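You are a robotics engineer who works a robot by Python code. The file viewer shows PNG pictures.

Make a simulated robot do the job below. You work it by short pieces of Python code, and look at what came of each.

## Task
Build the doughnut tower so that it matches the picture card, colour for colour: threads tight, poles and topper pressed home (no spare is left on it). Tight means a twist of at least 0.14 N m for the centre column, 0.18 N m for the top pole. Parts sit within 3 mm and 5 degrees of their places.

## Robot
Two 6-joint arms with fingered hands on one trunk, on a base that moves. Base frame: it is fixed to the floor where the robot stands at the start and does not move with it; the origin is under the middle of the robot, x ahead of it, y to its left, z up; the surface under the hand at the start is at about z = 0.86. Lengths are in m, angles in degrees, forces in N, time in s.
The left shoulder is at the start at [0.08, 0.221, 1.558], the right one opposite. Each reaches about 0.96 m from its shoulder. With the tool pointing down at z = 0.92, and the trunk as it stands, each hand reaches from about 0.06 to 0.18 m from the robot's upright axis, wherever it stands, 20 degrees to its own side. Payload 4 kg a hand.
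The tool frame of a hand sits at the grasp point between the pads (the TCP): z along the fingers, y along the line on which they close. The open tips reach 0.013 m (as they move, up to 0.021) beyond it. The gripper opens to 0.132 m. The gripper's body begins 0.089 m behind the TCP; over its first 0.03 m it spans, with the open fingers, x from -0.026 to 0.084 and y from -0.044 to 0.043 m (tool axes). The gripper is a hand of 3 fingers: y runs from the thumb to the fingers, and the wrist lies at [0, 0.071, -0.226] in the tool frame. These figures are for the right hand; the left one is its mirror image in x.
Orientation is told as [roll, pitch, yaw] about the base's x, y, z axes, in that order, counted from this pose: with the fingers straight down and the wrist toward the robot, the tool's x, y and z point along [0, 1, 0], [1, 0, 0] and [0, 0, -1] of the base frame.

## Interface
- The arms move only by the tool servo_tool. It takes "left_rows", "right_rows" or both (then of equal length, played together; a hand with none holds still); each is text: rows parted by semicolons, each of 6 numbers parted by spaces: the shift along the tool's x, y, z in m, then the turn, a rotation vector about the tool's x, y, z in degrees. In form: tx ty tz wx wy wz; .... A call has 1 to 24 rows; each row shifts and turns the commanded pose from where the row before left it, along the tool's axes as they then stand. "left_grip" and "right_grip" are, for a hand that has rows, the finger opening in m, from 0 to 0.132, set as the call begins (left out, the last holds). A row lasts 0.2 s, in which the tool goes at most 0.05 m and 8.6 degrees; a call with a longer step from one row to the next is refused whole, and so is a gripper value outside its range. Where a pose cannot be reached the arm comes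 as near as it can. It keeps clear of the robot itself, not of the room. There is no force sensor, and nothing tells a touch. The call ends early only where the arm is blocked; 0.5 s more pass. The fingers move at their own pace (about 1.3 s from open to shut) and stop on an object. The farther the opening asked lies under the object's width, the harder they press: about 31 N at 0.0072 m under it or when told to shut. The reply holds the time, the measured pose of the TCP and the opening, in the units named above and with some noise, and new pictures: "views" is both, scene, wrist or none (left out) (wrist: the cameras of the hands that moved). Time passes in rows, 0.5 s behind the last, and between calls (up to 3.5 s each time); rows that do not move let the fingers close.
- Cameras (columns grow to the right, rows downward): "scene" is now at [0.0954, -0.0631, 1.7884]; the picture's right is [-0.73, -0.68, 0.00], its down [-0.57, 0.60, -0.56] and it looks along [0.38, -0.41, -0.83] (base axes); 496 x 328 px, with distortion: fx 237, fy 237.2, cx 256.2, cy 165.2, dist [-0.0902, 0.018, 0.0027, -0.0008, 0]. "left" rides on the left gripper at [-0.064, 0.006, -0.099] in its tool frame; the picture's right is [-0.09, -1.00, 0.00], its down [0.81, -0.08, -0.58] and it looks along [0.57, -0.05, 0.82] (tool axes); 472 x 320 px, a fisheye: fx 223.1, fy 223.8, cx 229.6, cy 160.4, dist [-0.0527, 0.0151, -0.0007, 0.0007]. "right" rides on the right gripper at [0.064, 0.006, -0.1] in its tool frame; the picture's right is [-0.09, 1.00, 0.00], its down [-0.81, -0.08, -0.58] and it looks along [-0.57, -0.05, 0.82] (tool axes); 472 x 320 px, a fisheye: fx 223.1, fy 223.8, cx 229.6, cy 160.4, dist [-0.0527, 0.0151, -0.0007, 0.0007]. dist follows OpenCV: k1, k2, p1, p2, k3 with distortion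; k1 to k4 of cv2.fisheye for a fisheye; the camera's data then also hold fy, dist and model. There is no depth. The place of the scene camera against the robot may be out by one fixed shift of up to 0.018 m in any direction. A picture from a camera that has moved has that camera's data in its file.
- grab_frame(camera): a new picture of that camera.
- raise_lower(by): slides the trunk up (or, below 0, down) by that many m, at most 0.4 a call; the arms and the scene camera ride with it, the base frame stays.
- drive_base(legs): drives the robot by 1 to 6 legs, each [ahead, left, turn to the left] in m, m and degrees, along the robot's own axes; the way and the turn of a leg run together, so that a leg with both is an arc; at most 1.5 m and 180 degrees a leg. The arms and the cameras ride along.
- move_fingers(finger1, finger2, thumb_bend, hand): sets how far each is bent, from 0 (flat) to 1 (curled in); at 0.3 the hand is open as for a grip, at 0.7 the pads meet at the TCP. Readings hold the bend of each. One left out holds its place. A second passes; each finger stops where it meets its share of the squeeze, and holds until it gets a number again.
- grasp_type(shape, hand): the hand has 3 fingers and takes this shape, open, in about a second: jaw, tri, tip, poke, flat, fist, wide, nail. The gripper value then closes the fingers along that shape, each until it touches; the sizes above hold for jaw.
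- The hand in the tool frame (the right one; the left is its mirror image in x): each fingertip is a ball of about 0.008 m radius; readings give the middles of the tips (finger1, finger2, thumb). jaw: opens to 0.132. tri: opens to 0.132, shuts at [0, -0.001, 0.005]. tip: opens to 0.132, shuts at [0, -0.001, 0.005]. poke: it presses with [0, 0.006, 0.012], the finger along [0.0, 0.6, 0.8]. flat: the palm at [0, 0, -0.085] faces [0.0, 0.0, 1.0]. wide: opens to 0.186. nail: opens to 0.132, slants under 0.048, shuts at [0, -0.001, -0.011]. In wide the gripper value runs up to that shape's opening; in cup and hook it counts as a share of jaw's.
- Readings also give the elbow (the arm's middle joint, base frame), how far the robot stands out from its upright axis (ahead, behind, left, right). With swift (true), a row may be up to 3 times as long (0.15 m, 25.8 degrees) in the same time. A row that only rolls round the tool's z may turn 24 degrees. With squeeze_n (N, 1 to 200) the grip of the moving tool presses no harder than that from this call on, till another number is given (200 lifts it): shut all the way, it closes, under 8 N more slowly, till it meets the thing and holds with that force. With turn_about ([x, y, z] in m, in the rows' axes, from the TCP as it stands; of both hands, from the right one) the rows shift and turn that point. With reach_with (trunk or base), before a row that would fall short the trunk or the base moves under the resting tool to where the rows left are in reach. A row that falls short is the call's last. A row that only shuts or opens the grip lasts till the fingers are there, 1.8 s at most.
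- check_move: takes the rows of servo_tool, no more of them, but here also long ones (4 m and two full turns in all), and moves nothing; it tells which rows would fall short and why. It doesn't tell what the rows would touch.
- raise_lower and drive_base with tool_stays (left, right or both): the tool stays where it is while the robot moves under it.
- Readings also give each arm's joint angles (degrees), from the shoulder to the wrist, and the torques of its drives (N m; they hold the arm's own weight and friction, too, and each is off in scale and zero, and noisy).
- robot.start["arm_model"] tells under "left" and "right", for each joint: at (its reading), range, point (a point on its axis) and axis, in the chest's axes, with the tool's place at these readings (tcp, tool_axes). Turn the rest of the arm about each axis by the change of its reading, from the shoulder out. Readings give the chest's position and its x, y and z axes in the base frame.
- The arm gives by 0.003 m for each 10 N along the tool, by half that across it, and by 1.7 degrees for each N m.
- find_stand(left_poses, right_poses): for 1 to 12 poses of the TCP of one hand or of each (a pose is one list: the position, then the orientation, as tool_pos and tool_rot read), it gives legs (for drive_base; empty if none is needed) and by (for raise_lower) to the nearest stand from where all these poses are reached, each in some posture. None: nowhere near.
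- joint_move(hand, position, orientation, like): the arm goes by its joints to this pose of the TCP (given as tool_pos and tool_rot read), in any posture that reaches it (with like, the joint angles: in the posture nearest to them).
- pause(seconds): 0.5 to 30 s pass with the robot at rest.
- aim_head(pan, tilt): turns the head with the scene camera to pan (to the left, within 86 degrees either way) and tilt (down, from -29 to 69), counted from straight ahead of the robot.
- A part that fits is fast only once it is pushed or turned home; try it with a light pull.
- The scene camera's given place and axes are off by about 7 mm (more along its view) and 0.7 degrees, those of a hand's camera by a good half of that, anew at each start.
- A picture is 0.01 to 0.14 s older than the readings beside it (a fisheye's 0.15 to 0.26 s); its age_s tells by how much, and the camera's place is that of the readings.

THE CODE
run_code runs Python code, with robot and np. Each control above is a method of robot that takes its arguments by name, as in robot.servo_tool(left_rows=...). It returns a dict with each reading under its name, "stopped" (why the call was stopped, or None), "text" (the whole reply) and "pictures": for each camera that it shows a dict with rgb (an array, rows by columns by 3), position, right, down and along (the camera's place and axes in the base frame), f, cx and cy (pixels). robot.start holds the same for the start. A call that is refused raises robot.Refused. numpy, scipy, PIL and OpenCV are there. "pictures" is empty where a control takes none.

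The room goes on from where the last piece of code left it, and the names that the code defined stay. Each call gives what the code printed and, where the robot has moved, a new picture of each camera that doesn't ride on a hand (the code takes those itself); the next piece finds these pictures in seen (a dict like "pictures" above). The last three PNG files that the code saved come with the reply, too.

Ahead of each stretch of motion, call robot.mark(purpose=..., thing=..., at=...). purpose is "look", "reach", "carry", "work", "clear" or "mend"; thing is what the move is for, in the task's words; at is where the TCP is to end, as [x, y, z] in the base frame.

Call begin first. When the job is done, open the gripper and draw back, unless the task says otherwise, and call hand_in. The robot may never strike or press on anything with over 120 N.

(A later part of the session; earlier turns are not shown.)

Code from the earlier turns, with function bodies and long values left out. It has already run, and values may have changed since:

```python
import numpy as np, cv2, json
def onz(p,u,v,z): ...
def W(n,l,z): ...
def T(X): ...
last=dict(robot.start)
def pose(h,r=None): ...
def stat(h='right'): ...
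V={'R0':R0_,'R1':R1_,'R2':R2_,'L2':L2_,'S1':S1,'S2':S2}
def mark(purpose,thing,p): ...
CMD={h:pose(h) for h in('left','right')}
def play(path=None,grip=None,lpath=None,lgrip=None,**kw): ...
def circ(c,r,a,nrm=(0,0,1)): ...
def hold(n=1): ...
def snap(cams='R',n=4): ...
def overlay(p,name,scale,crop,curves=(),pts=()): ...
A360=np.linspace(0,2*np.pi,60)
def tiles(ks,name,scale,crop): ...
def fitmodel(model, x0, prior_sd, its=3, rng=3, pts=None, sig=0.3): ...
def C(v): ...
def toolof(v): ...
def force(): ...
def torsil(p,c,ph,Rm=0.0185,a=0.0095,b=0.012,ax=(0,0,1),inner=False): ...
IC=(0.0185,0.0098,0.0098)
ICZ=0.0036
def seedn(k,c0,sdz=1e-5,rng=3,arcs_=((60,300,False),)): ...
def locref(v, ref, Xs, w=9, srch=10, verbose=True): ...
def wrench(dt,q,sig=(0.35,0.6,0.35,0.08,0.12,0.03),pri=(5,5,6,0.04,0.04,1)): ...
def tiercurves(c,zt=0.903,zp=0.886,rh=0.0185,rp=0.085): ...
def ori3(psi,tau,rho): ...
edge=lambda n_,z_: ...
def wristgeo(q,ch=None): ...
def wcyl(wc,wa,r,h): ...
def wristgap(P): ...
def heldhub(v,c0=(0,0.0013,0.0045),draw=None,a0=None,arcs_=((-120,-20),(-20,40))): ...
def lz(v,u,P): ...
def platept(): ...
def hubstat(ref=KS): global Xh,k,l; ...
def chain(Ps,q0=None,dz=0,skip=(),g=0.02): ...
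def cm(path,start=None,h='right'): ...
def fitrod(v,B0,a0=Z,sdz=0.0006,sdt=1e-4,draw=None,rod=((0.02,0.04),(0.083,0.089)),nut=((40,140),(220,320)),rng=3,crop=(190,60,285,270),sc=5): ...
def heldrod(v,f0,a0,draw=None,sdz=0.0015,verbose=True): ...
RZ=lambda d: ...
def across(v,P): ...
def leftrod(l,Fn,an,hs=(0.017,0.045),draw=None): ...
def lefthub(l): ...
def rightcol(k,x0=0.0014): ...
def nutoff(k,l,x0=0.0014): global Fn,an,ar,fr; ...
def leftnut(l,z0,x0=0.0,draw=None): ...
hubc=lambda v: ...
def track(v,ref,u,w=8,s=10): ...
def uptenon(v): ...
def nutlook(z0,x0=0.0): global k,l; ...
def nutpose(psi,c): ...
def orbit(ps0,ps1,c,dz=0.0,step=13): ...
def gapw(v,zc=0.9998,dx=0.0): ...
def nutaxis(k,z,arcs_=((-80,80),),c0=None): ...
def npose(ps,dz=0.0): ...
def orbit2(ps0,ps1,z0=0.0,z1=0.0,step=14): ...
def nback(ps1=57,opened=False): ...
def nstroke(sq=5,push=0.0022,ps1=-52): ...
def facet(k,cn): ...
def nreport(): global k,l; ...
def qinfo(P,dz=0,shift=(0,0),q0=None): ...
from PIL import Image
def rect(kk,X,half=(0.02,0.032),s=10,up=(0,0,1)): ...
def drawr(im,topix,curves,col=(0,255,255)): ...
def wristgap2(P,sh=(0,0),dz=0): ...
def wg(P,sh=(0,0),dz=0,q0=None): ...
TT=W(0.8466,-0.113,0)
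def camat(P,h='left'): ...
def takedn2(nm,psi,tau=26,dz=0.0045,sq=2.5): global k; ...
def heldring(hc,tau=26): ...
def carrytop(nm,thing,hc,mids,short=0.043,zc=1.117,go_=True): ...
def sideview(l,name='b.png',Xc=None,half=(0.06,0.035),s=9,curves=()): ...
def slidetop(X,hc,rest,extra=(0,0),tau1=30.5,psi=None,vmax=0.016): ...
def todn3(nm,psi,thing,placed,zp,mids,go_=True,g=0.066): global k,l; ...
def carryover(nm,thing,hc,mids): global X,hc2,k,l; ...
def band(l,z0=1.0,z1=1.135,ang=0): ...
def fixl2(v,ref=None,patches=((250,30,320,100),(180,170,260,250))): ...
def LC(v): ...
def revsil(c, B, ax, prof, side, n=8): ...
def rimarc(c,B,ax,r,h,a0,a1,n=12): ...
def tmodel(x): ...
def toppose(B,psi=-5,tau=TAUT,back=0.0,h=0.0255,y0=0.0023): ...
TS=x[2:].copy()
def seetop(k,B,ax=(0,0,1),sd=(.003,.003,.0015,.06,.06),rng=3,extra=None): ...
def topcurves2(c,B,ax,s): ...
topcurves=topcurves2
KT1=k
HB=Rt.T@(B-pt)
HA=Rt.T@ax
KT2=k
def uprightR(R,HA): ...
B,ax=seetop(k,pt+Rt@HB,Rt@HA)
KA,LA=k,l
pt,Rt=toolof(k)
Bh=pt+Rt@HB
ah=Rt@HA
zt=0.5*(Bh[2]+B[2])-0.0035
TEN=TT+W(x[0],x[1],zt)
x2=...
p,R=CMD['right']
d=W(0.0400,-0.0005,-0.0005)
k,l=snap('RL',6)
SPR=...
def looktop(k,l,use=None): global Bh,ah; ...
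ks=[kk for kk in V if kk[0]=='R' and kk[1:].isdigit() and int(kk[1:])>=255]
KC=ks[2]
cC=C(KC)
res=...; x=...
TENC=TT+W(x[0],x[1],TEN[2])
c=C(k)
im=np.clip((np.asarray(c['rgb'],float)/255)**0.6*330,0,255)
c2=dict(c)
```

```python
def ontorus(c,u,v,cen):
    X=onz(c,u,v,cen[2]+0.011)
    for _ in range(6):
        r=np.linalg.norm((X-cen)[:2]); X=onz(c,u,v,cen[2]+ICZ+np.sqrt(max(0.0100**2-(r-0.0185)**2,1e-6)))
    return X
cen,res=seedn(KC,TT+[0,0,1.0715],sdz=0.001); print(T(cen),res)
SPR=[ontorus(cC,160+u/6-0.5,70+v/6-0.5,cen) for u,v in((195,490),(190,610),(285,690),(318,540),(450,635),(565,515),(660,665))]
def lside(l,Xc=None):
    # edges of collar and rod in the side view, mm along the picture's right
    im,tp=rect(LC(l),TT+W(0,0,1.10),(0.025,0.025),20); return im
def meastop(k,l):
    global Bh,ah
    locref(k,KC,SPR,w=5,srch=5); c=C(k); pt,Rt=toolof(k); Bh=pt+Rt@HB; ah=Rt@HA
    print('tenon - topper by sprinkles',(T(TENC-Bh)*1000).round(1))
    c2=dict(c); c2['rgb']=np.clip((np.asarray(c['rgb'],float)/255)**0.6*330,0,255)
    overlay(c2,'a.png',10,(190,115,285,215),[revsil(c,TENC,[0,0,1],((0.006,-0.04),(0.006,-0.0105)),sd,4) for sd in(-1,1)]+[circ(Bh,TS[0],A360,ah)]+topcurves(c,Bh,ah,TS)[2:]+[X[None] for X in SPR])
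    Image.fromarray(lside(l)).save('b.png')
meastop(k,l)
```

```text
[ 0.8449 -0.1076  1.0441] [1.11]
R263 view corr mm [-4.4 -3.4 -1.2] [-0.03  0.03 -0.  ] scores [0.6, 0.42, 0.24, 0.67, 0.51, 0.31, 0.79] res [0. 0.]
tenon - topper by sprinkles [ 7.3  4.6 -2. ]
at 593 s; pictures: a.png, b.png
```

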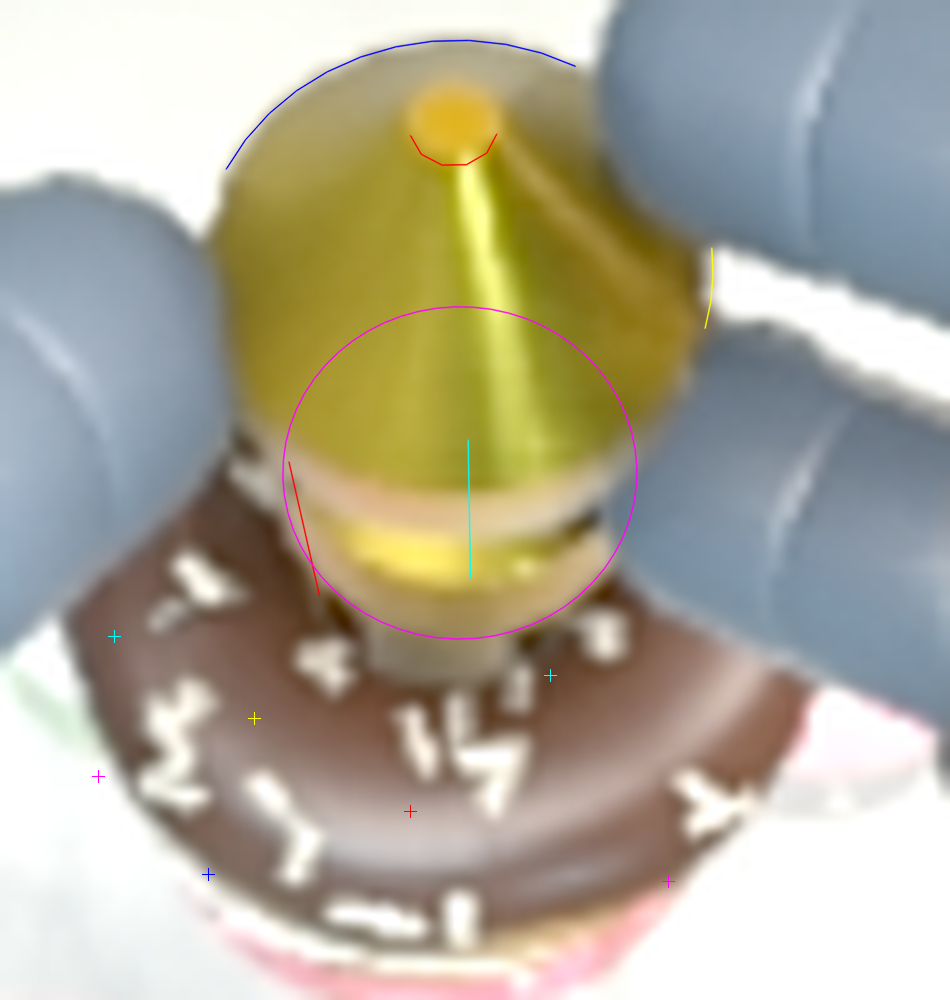

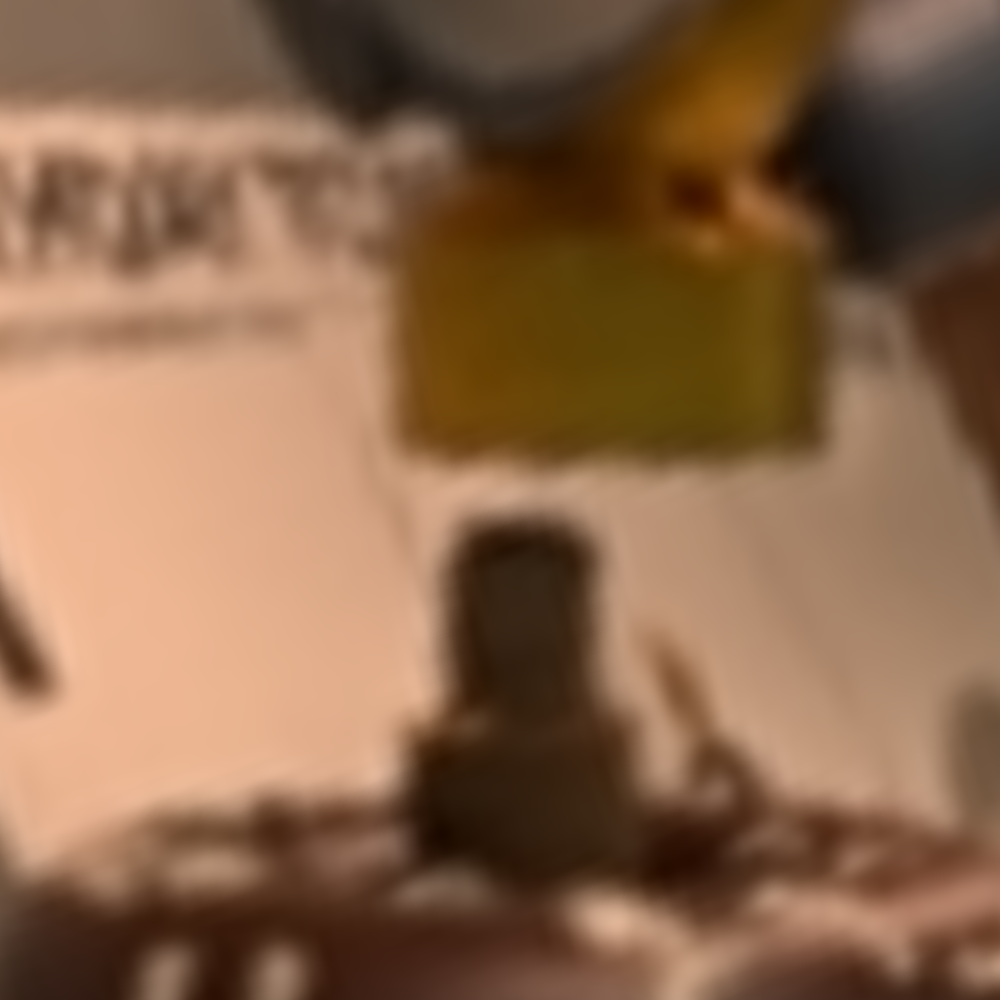

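```python
x,res,E=fitmodel(lambda x:[(cC,torsil(cC,TT+W(x[0],x[1],x[2])+[0,0,ICZ],np.radians(np.arange(0,360,12)),*IC))],[0,0,1.0715],[.002,.002,.002],rng=4,its=5); cen=TT+W(*x); print(T(cen),res)
SPR=[ontorus(cC,160+u/6-0.5,70+v/6-0.5,cen) for u,v in((195,490),(190,610),(285,690),(318,540),(450,635),(565,515),(660,665))]; print([round(X[2],4) for X in SPR])
meastop(k,l)
```

```text
[ 0.8464 -0.1134  1.0698] [0.39]
[np.float64(1.0834), np.float64(1.0825), np.float64(1.0824), np.float64(1.0811), np.float64(1.0832), np.float64(1.0818), np.float64(1.0799)]
R263 view corr mm [ 0.1  0.1 -3.7] [-0.01 -0.    0.02] scores [0.77, 0.78, 0.66, 0.84, 0.82, 0.66, 0.79] res [ 0.5 -0.  -0.1 -0.2 -0.2  0.1  0.6  0.3 -0.8 -0.1]
tenon - topper by sprinkles [2.8 1.1 0.5]
at 593 s; pictures: a.png, b.png
```

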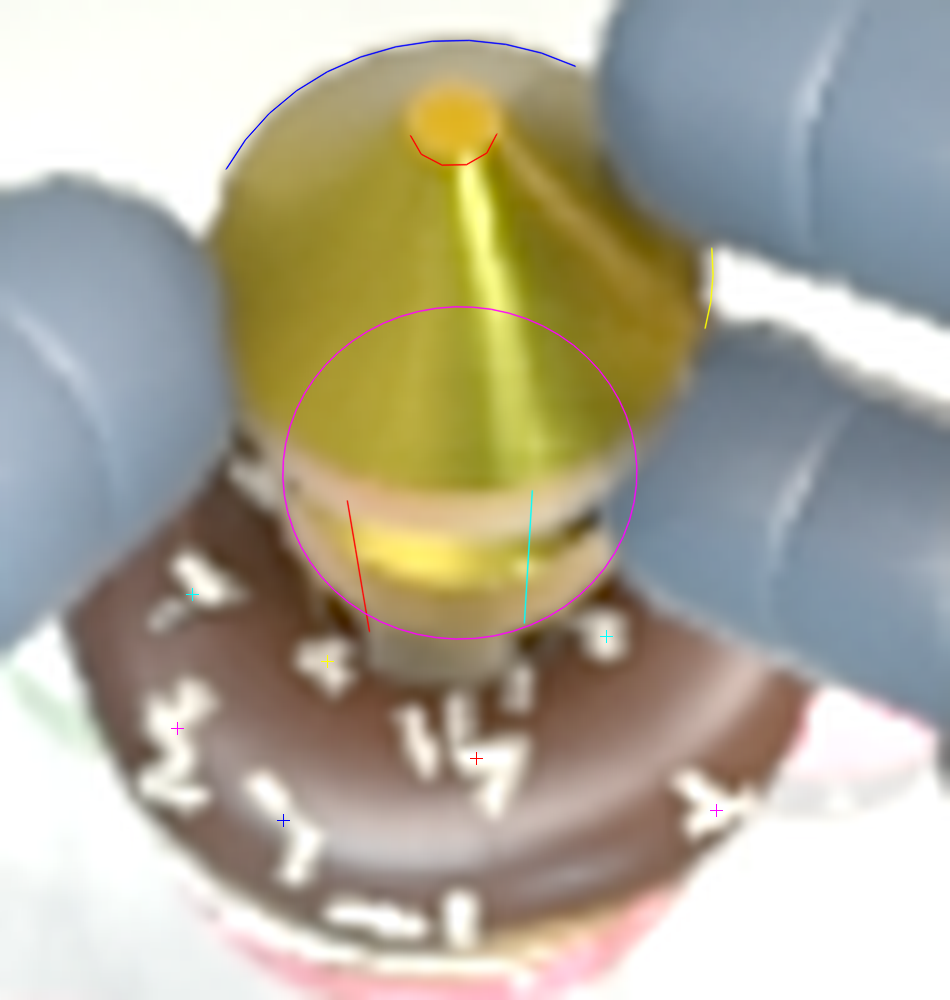

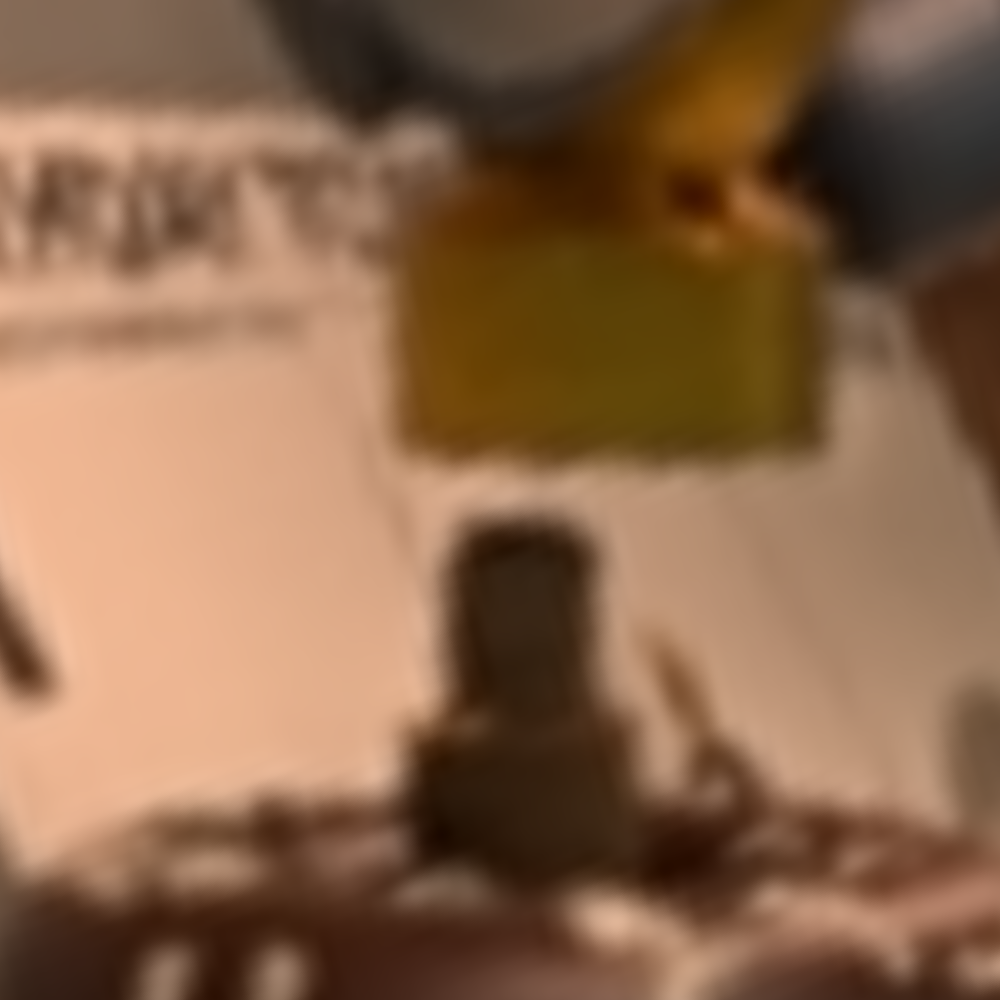

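```python
p,R=CMD['right']; play([(p+W(0.0031,0.0012,-0.0005),R)]); stat()
k,l=snap('RL',6); meastop(k,l)
```

```text
right T [ 0.8435 -0.1095  1.1284] psi,tau,roll [-4.5 56.5  2.2] err mm [-0.3  0.5 -5.4] deg [ 0.28 -0.01  0.47] gap 0.0182 q [-22.2, 25.0, 0.0, 90.1, 19.2, -54.2, 91.8] chest z 1.4707 t 593.6
R264 view corr mm [-0.1 -1.5 -1. ] [0.   0.02 0.05] scores [0.76, 0.81, 0.69, 0.91, 0.81, 0.88, 0.85] res [ 0.5 -0.2 -0.  -0.1 -0.4 -0.2  0.1  0.4  0.3  0.3 -1.1 -0. ]
tenon - topper by sprinkles [-0.9 -0.6 -0.6]
at 594 s; pictures: scene, a.png, b.png
```

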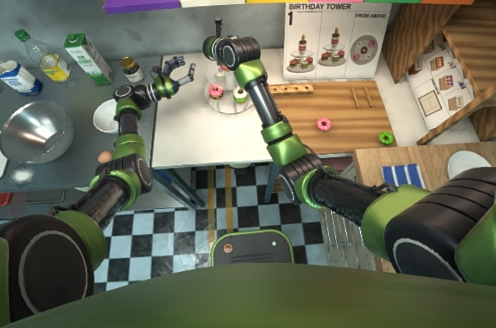

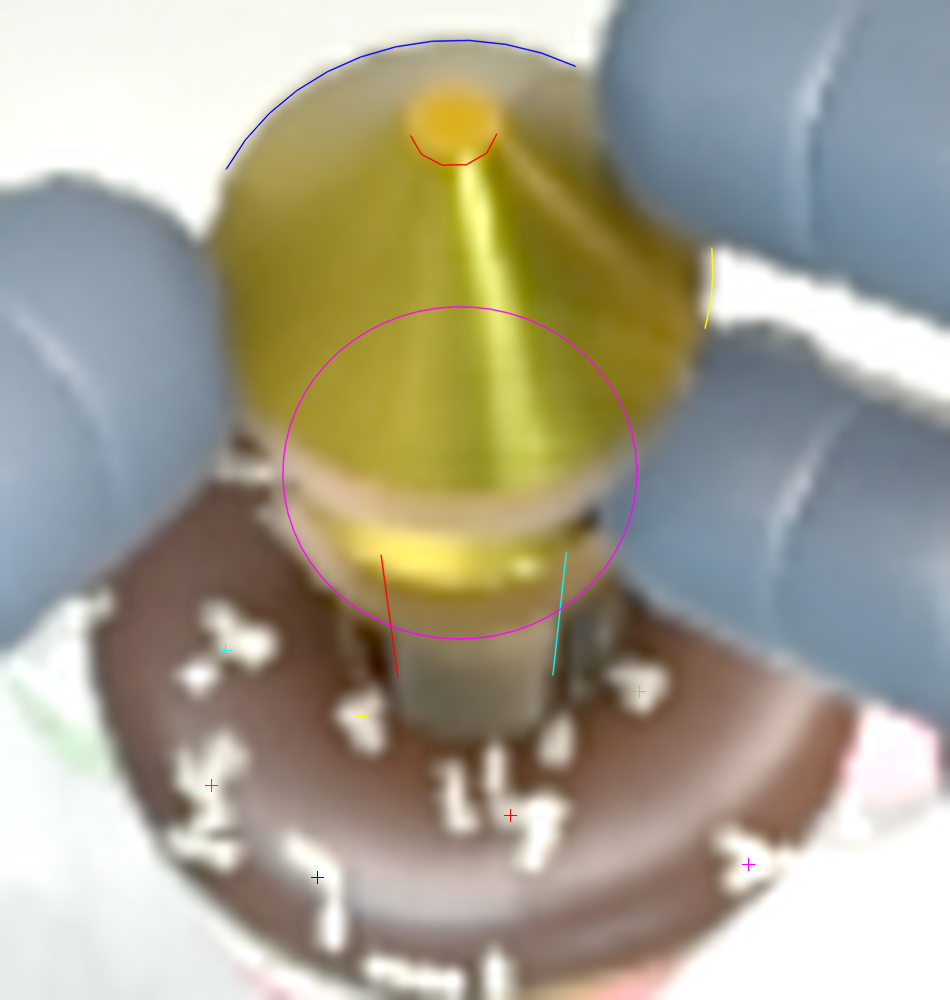

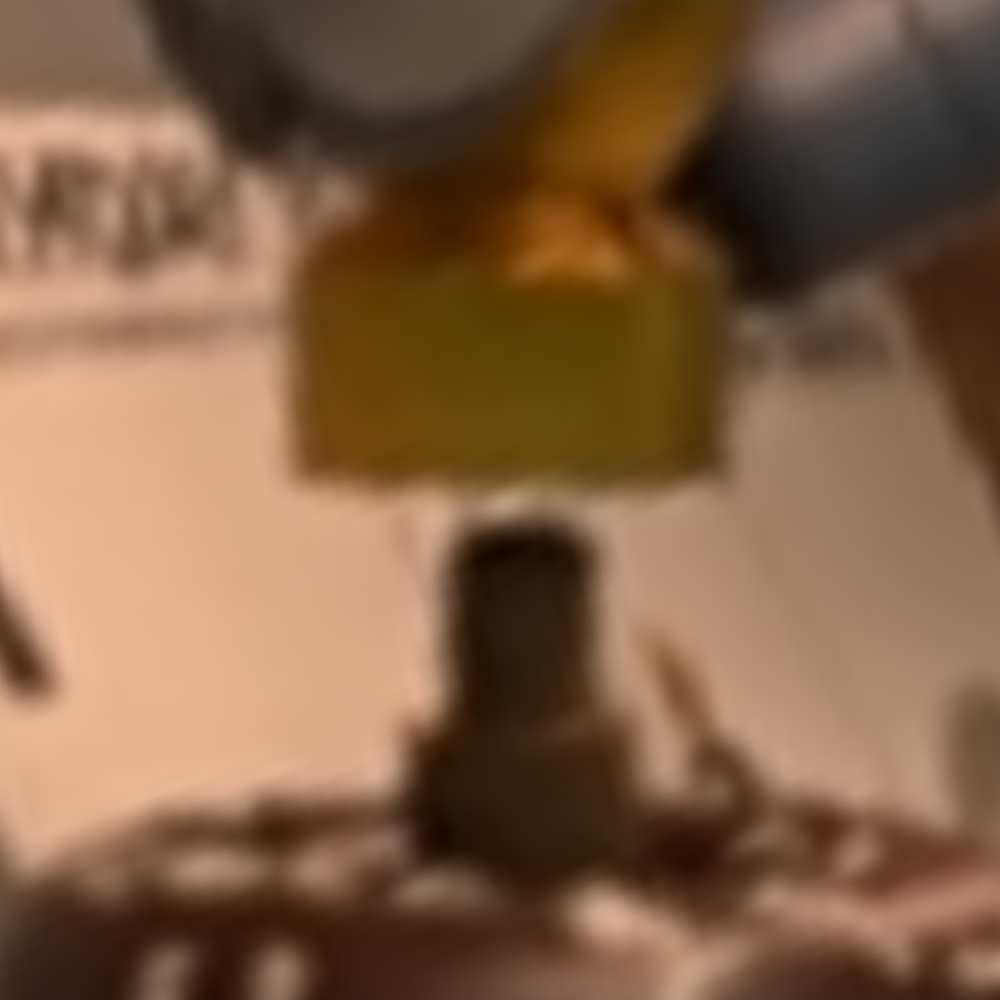

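```python
TQ0=np.array(last['right_joint torques'])
p,R=CMD['right']; play([(p+W(-0.0005*min(1,u*3),-0.0004*min(1,u*3),-0.006*u),R) for u in(0.2,0.4,0.6,0.8,1)]); stat(); print(np.round(force(),1),last['right_fingertips'])
k,l=snap('RL',6); meastop(k,l)
```

```text
right T [ 0.8422 -0.1091  1.1237] psi,tau,roll [-4.5 56.5  2.2] err mm [-1.1  1.3 -4.1] deg [ 0.28 -0.01  0.47] gap 0.0182 q [-22.2, 24.7, 0.0, 89.6, 19.3, -53.4, 91.5] chest z 1.4707 t 595.0
[0.5 0.9] [[0.0117, 0.0188, 0.0045], [-0.0126, 0.0168, 0.0059], [0.0001, -0.0168, 0.0046]]
R265 view corr mm [ 0.  -0.3 -1. ] [-0.    0.    0.02] scores [0.55, 0.82, 0.8, 0.9, 0.82, 0.89, 0.83] res [-0.1 -0.2 -0.  -0.2  0.   0.2  0.1  0.3  0.7  0.2 -0.7 -0.2]
tenon - topper by sprinkles [-1.2 -0.6  5.1]
at 595 s; pictures: scene, a.png, b.png
```

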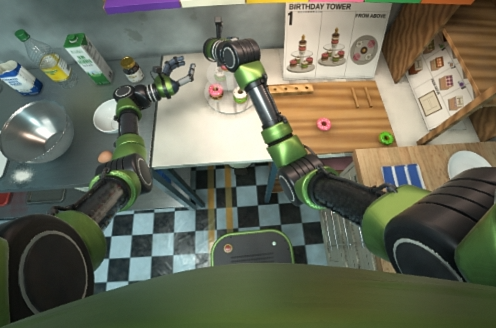

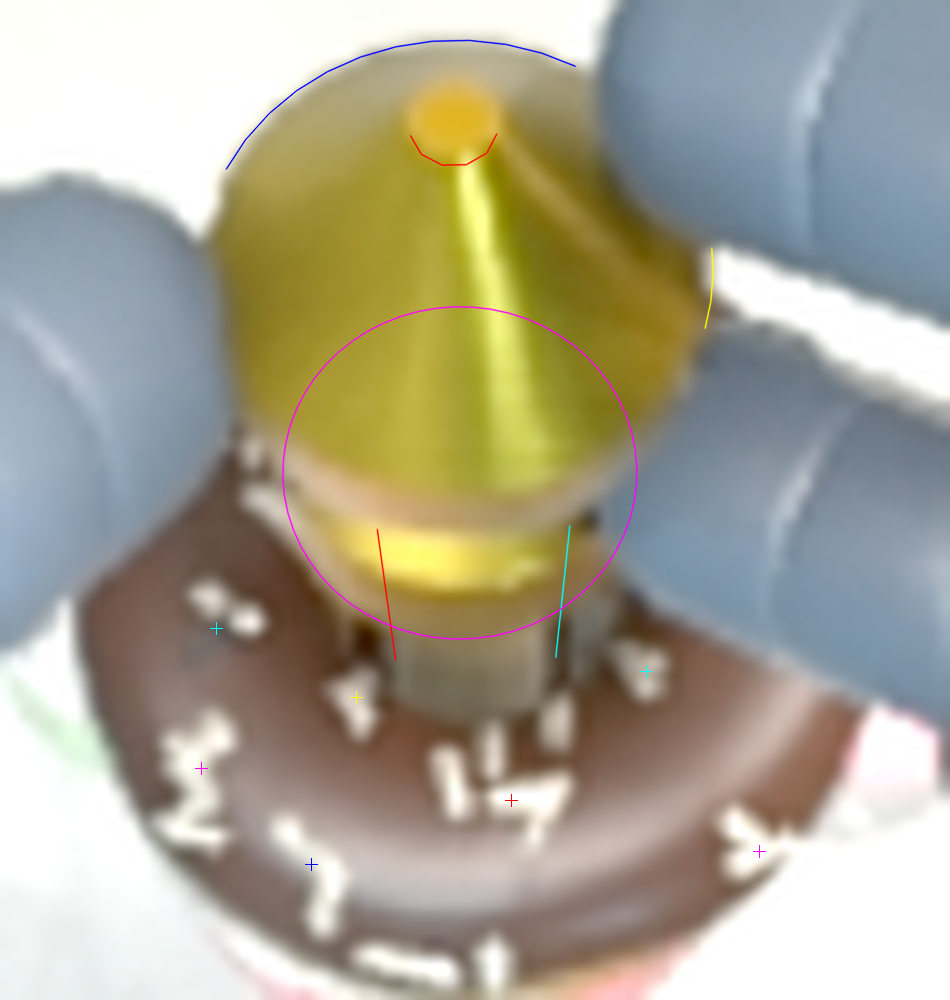

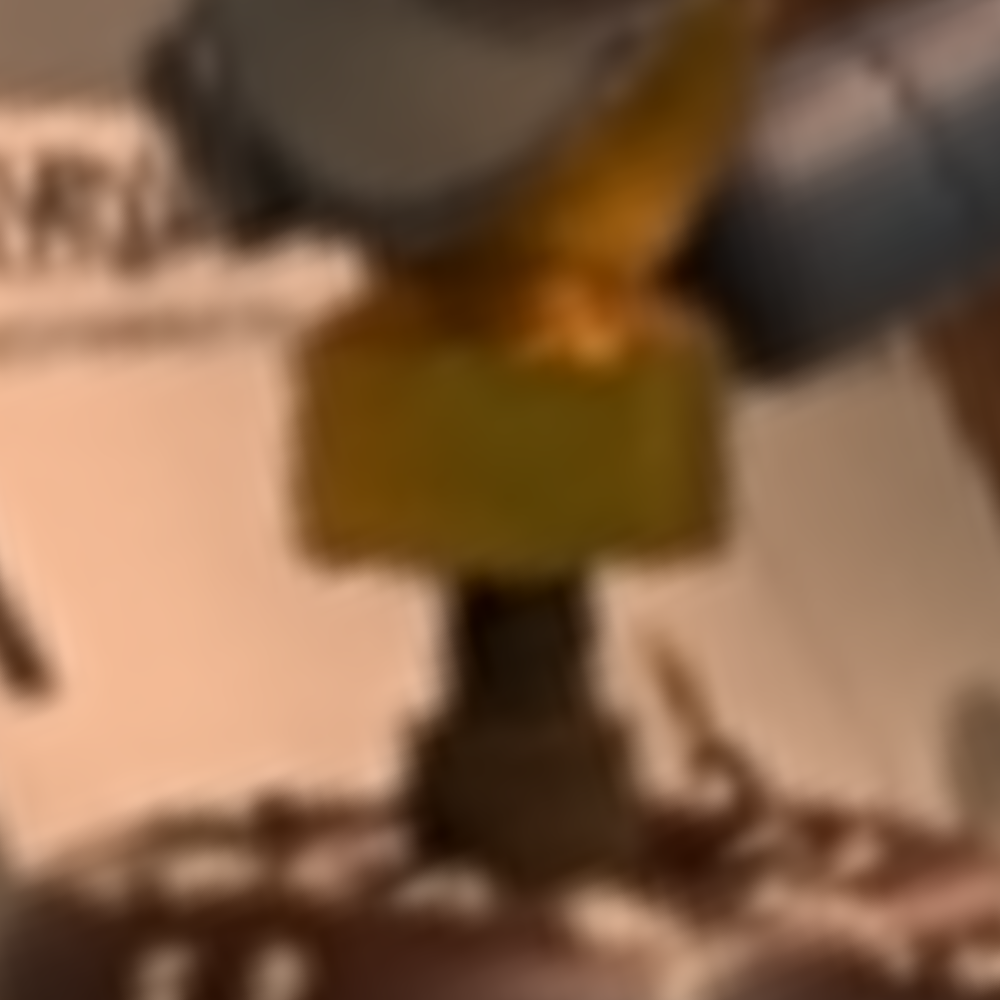

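```python
p,R=CMD['right']; play([(p+W(-0.0003*min(1,u*3),-0.0003*min(1,u*3),-0.0075*u),R) for u in(0.25,0.5,0.75,1)]); stat(); print(np.round(force(),1),last['right_fingertips'])
k,l=snap('RL',6); meastop(k,l)
```

```text
right T [ 0.8422 -0.1095  1.117 ] psi,tau,roll [-4.5 56.6  2.3] err mm [-0.8  1.2 -3.3] deg [ 0.17 -0.1   0.47] gap 0.0182 q [-22.2, 24.3, 0.0, 89.0, 19.5, -52.4, 91.1] chest z 1.4708 t 596.1
[2.8 2.3] [[0.0117, 0.0188, 0.0045], [-0.0126, 0.0168, 0.0059], [0.0001, -0.0168, 0.0046]]
R266 view corr mm [ 0.7  0.3 -3.6] [-0.01 -0.01 -0.01] scores [0.85, 0.84, 0.81, 0.92, 0.84, 0.73, 0.79] res [-0.  -0.3 -0.1  0.1  0.3 -0.1 -0.1  0.4  0.3  0.2 -0.5 -0.2]
tenon - topper by sprinkles [-1.4 -0.5 13.3]
at 596 s; pictures: scene, a.png, b.png
```

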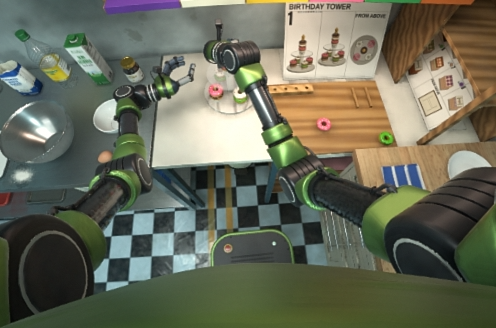

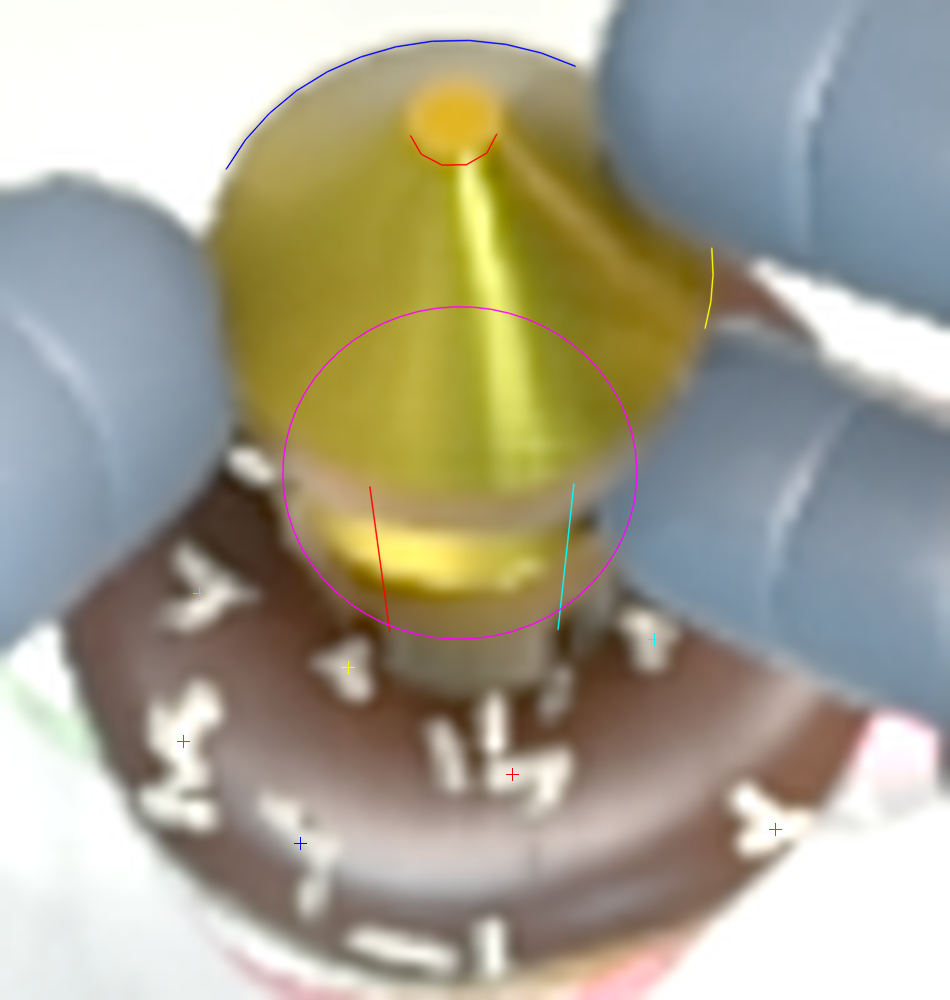

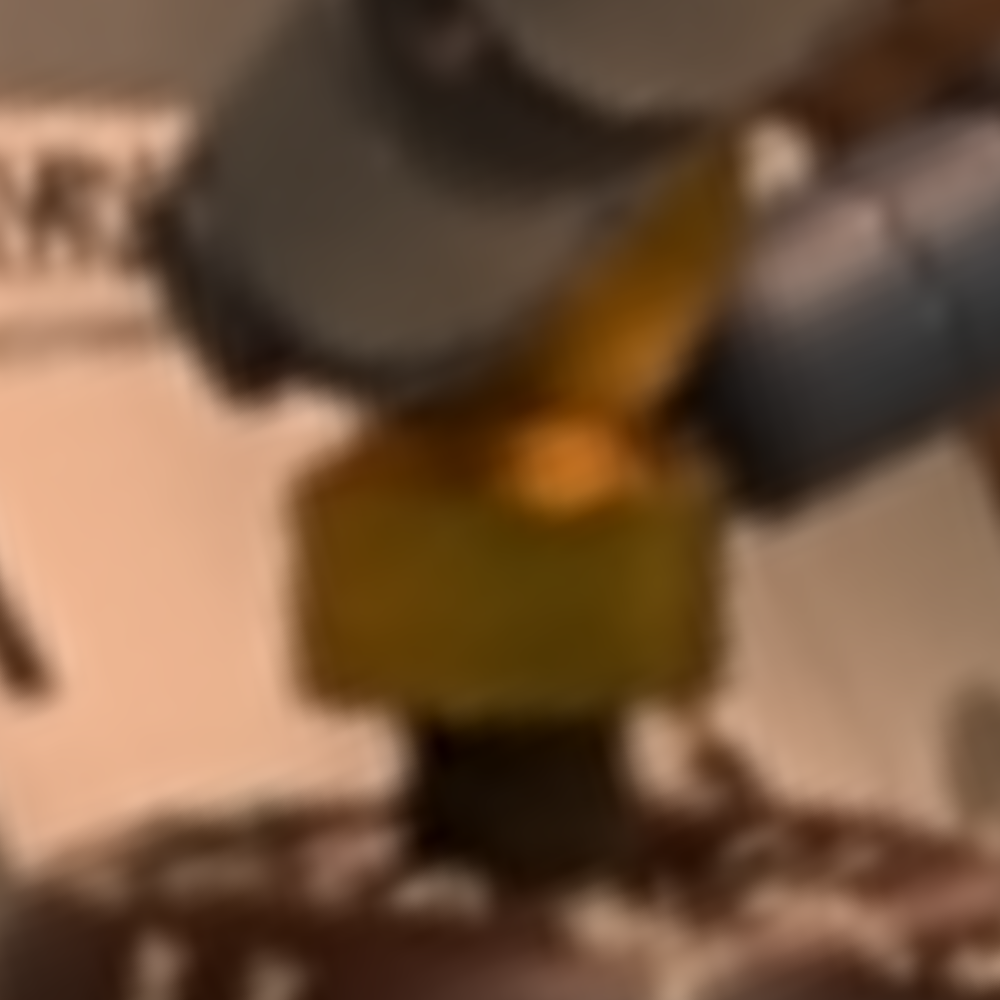

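```python
LB=l; KB=k
mark('work','topper',pose('right')[0]-[0,0,0.001])
play(hold(),0.0,squeeze_n=18); stat(); print(np.round(force(),1),last['right_fingertips'])
p,R=CMD['right']; PH=p.copy()
play([(p+W(0,0,-0.005*u),R) for u in(0.35,0.7,1)]); stat(); print(np.round(force(),1),last['right_fingertips'])
try: print(wrench(np.array(last['right_joint torques'])-TQ0,np.array(last['right_joint angles'])))
except Exception as e: print(e)
k,l=snap('RL',6)
Image.fromarray(np.hstack([rect(LC(v),TT+W(0,0,1.10),(0.025,0.03),12)[0] for v in(LB,l)])).save('b.png'); tiles([KB,k],'a.png',6,(190,105,290,215))
```

```text
right T [ 0.8414 -0.1075  1.1171] psi,tau,roll [-4.5 56.6  2.3] err mm [-1.6  3.2 -3.2] deg [ 0.17 -0.1   0.47] gap 0.0178 q [-22.3, 24.3, 0.0, 89.0, 19.5, -52.4, 91.0] chest z 1.4707 t 596.7
[2.2 2.6] [[0.0118, 0.0167, 0.0051], [-0.0117, 0.0149, 0.0053], [0.0001, -0.0149, 0.003]]
right T [ 0.8414 -0.1077  1.1168] psi,tau,roll [-4.7 57.   2.3] err mm [-1.6  3.   1.5] deg [ 0.14 -0.5   0.29] gap 0.0178 q [-22.2, 24.2, 0.0, 88.8, 19.6, -51.9, 90.7] chest z 1.4713 t 597.5
[8.5 6.7] [[0.0113, 0.0169, 0.0042], [-0.0117, 0.0149, 0.0053], [0.0001, -0.0149, 0.003]]
(array([-2.2582,  0.1441, -6.8441,  0.0225,  0.0044, -0.3551]), array([1.3355, 0.6568, 0.6837, 0.0379, 0.0394, 0.1101]))
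at 597 s; pictures: scene, b.png, a.png
```

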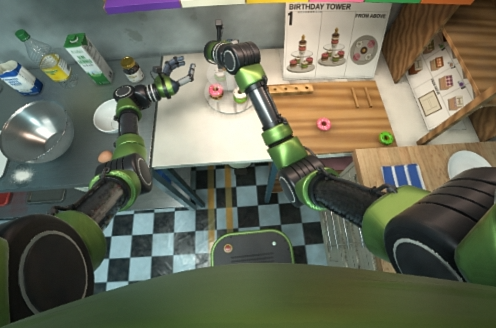

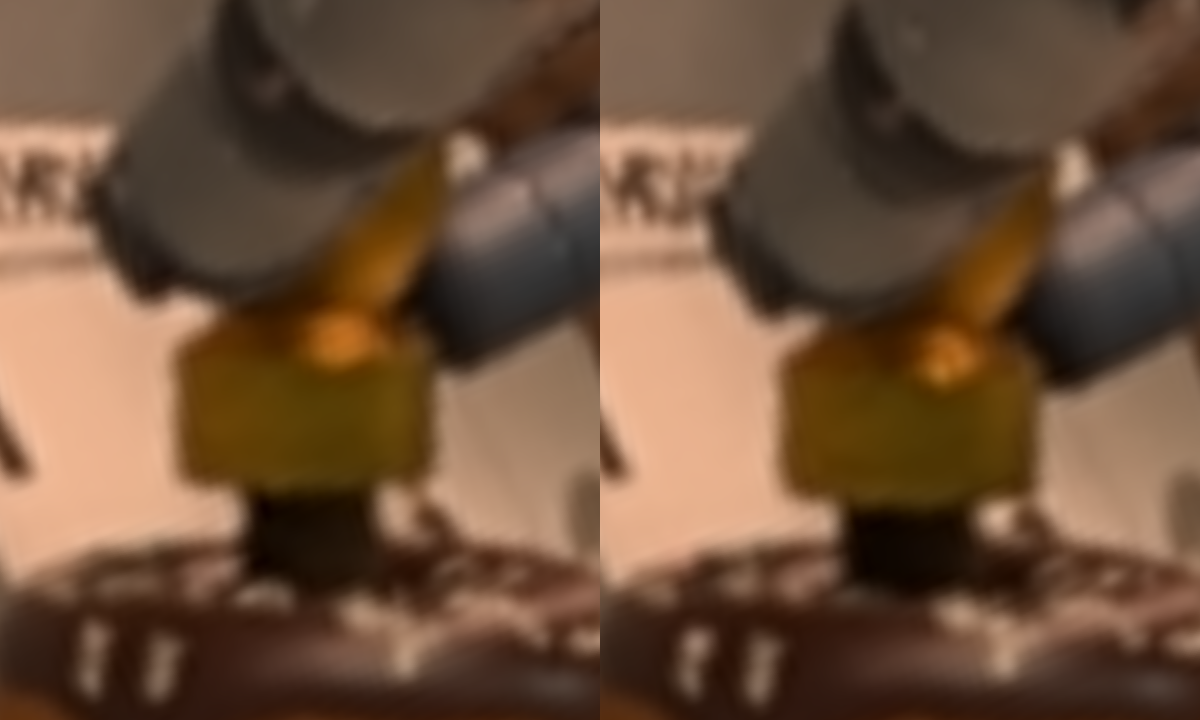

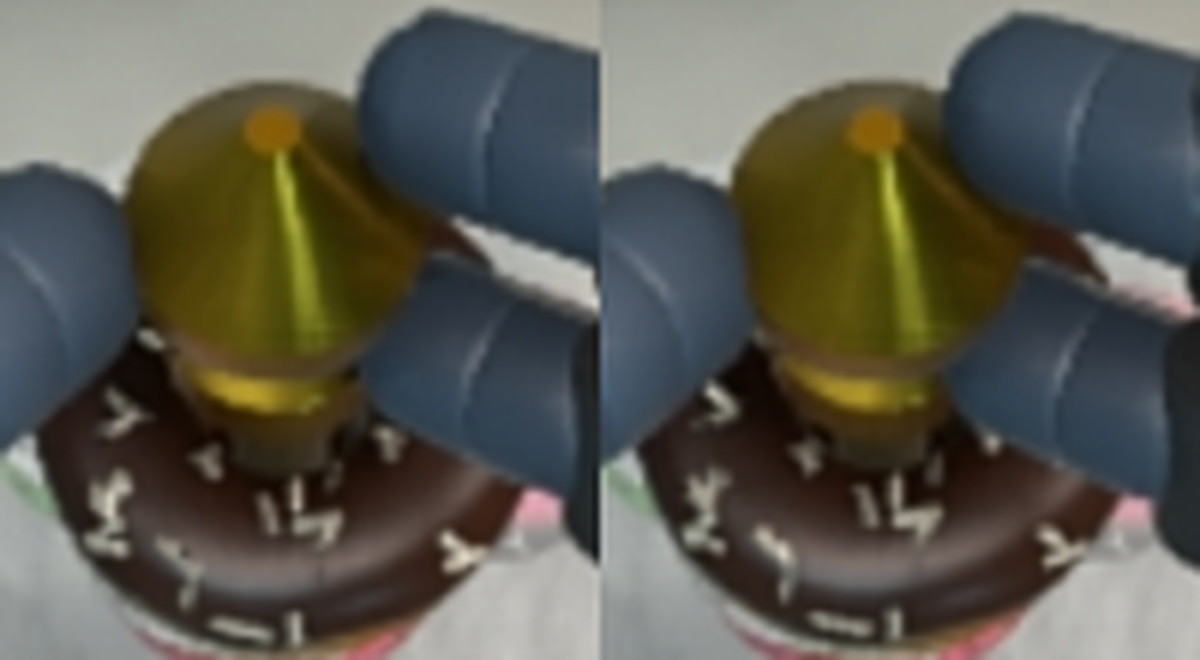

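```python
LC1=l; KC1=k
p,R=CMD['right']
play([(p+W(0.0008*u,0,-0.009*u),R) for u in(0.25,0.5,0.75,1)],0.0,squeeze_n=24); stat(); print(np.round(force(),1),last['right_fingertips'])
print(wrench(np.array(last['right_joint torques'])-TQ0,np.array(last['right_joint angles']))[0].round(2))
k,l=snap('RL',6)
Image.fromarray(np.hstack([rect(LC(v),TT+W(0,0,1.10),(0.025,0.03),12)[0] for v in(LC1,l)])).save('b.png'); tiles([KC1,k],'a.png',6,(190,105,290,215))
```

```text
right T [ 0.8415 -0.1093  1.1167] psi,tau,roll [-4.7 57.7  2.3] err mm [-2.3  1.4 10.4] deg [ 0.08 -1.19  0.32] gap 0.0176 q [-22.3, 24.1, 0.0, 88.2, 19.6, -50.7, 90.2] chest z 1.4723 t 598.5
[21.8 17.6] [[0.0124, 0.017, 0.0043], [-0.012, 0.0149, 0.0042], [0.0001, -0.0149, 0.003]]
[ -8.95   0.52 -17.9    0.08   0.03  -1.03]
at 598 s; pictures: scene, b.png, a.png
```

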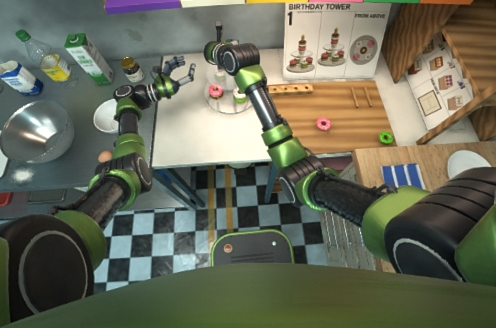

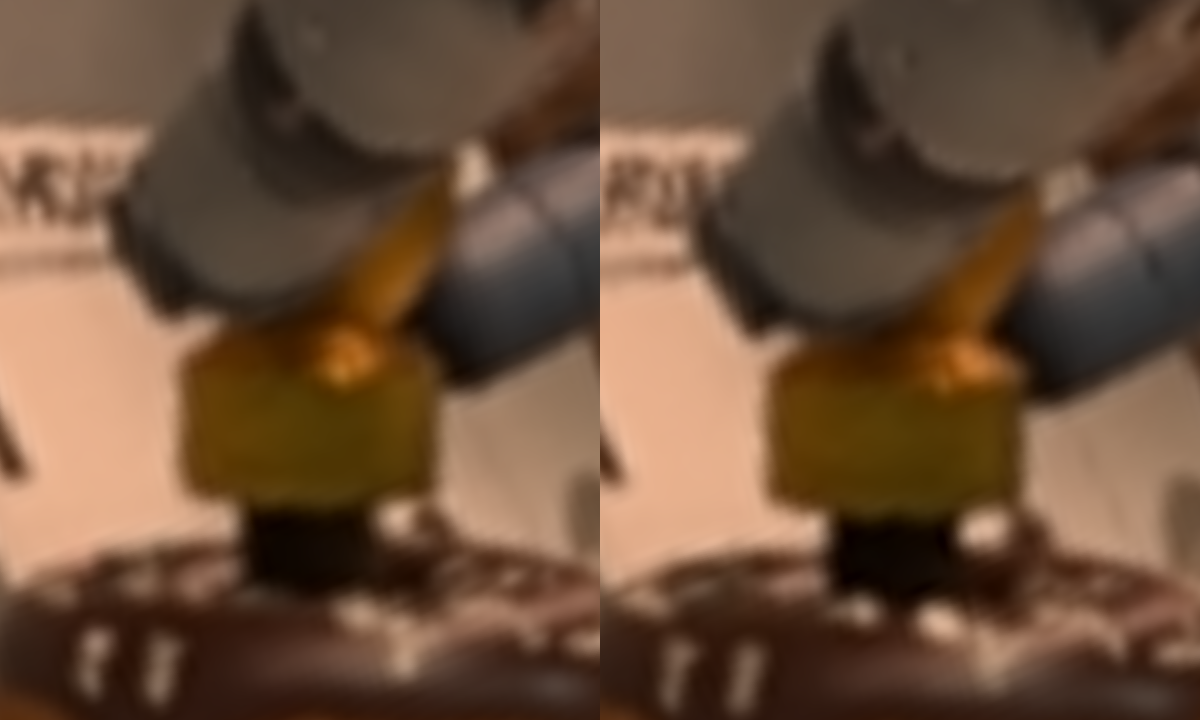

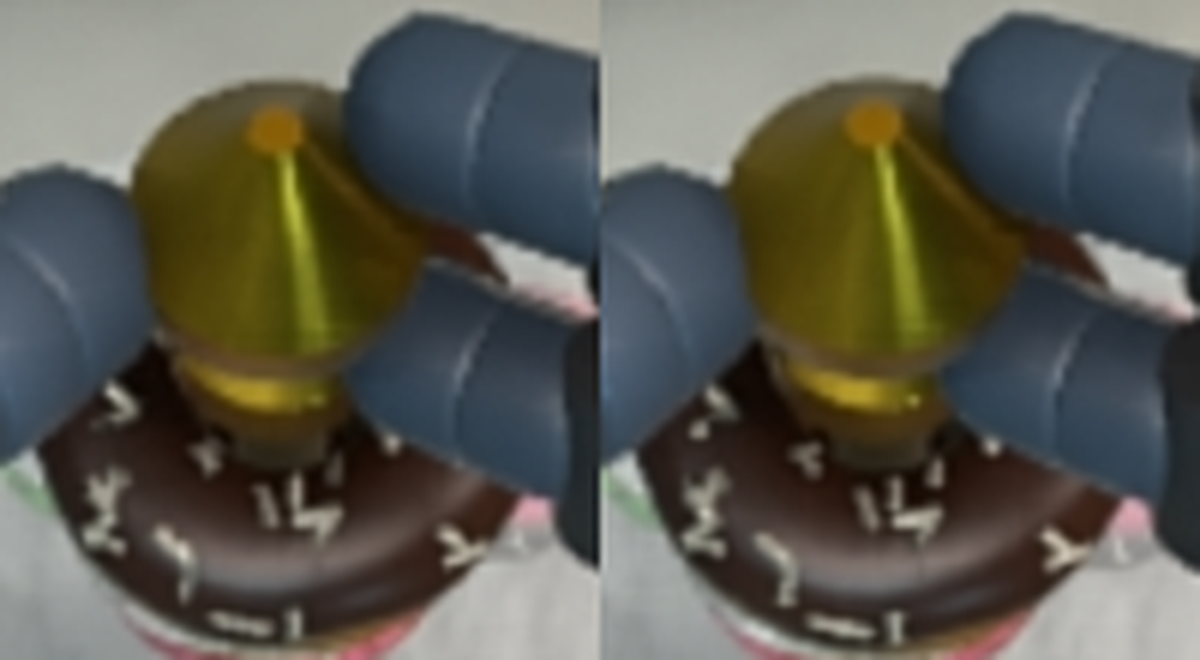

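```python
LC2=l; p,R=CMD['right']
play([(p+(PH-p)*u,R) for u in(0.35,0.75,1)]); print(np.round(force(),1))
play(hold(),0.0,squeeze_n=3); stat(); print(np.round(force(),1),last['right_fingertips'])
print(wrench(np.array(last['right_joint torques'])-TQ0,np.array(last['right_joint angles']))[0].round(2))
ka,la=snap('RL',6); TQ1=np.array(last['right_joint torques'])
play([(PH+[0,0,z],R) for z in(0.0015,0.003,0.0045)]); stat(); print(np.round(force(),1),last['right_fingertips'])
print(wrench(np.array(last['right_joint torques'])-TQ0,np.array(last['right_joint angles']))[0].round(2))
k,l=snap('RL',6)
Image.fromarray(np.hstack([rect(LC(v),TT+W(0,0,1.10),(0.02,0.03),11)[0] for v in(LC2,la,l)])).save('b.png'); tiles([ka,k],'a.png',6,(190,105,290,215))
```

```text
[5.8 3.4]
right T [ 0.8406 -0.1094  1.1178] psi,tau,roll [-4.6 56.7  2.5] err mm [-2.4  1.3 -2.5] deg [-0.03 -0.18  0.38] gap 0.0175 q [-22.3, 24.2, 0.0, 89.2, 19.3, -52.4, 91.1] chest z 1.4723 t 600.1
[4.9 3.2] [[0.0114, 0.0172, 0.0047], [-0.0122, 0.0148, 0.0049], [0.0003, -0.0157, 0.0029]]
[-1.79 -0.38 -3.29  0.01 -0.   -0.15]
right T [ 0.8409 -0.109   1.1179] psi,tau,roll [-4.6 56.2  2.4] err mm [-2.1  1.7 -6.9] deg [0.11 0.31 0.35] gap 0.0163 q [-22.3, 24.3, 0.0, 89.4, 19.3, -53.0, 91.4] chest z 1.4722 t 601.0
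[-2.9 -1.7] [[0.012, 0.0182, 0.0053], [-0.0118, 0.0165, 0.0053], [-0.0002, -0.0168, 0.0041]]
[ 1.93 -0.66  2.15 -0.05 -0.02 -0.01]
at 601 s; pictures: scene, b.png, a.png
```

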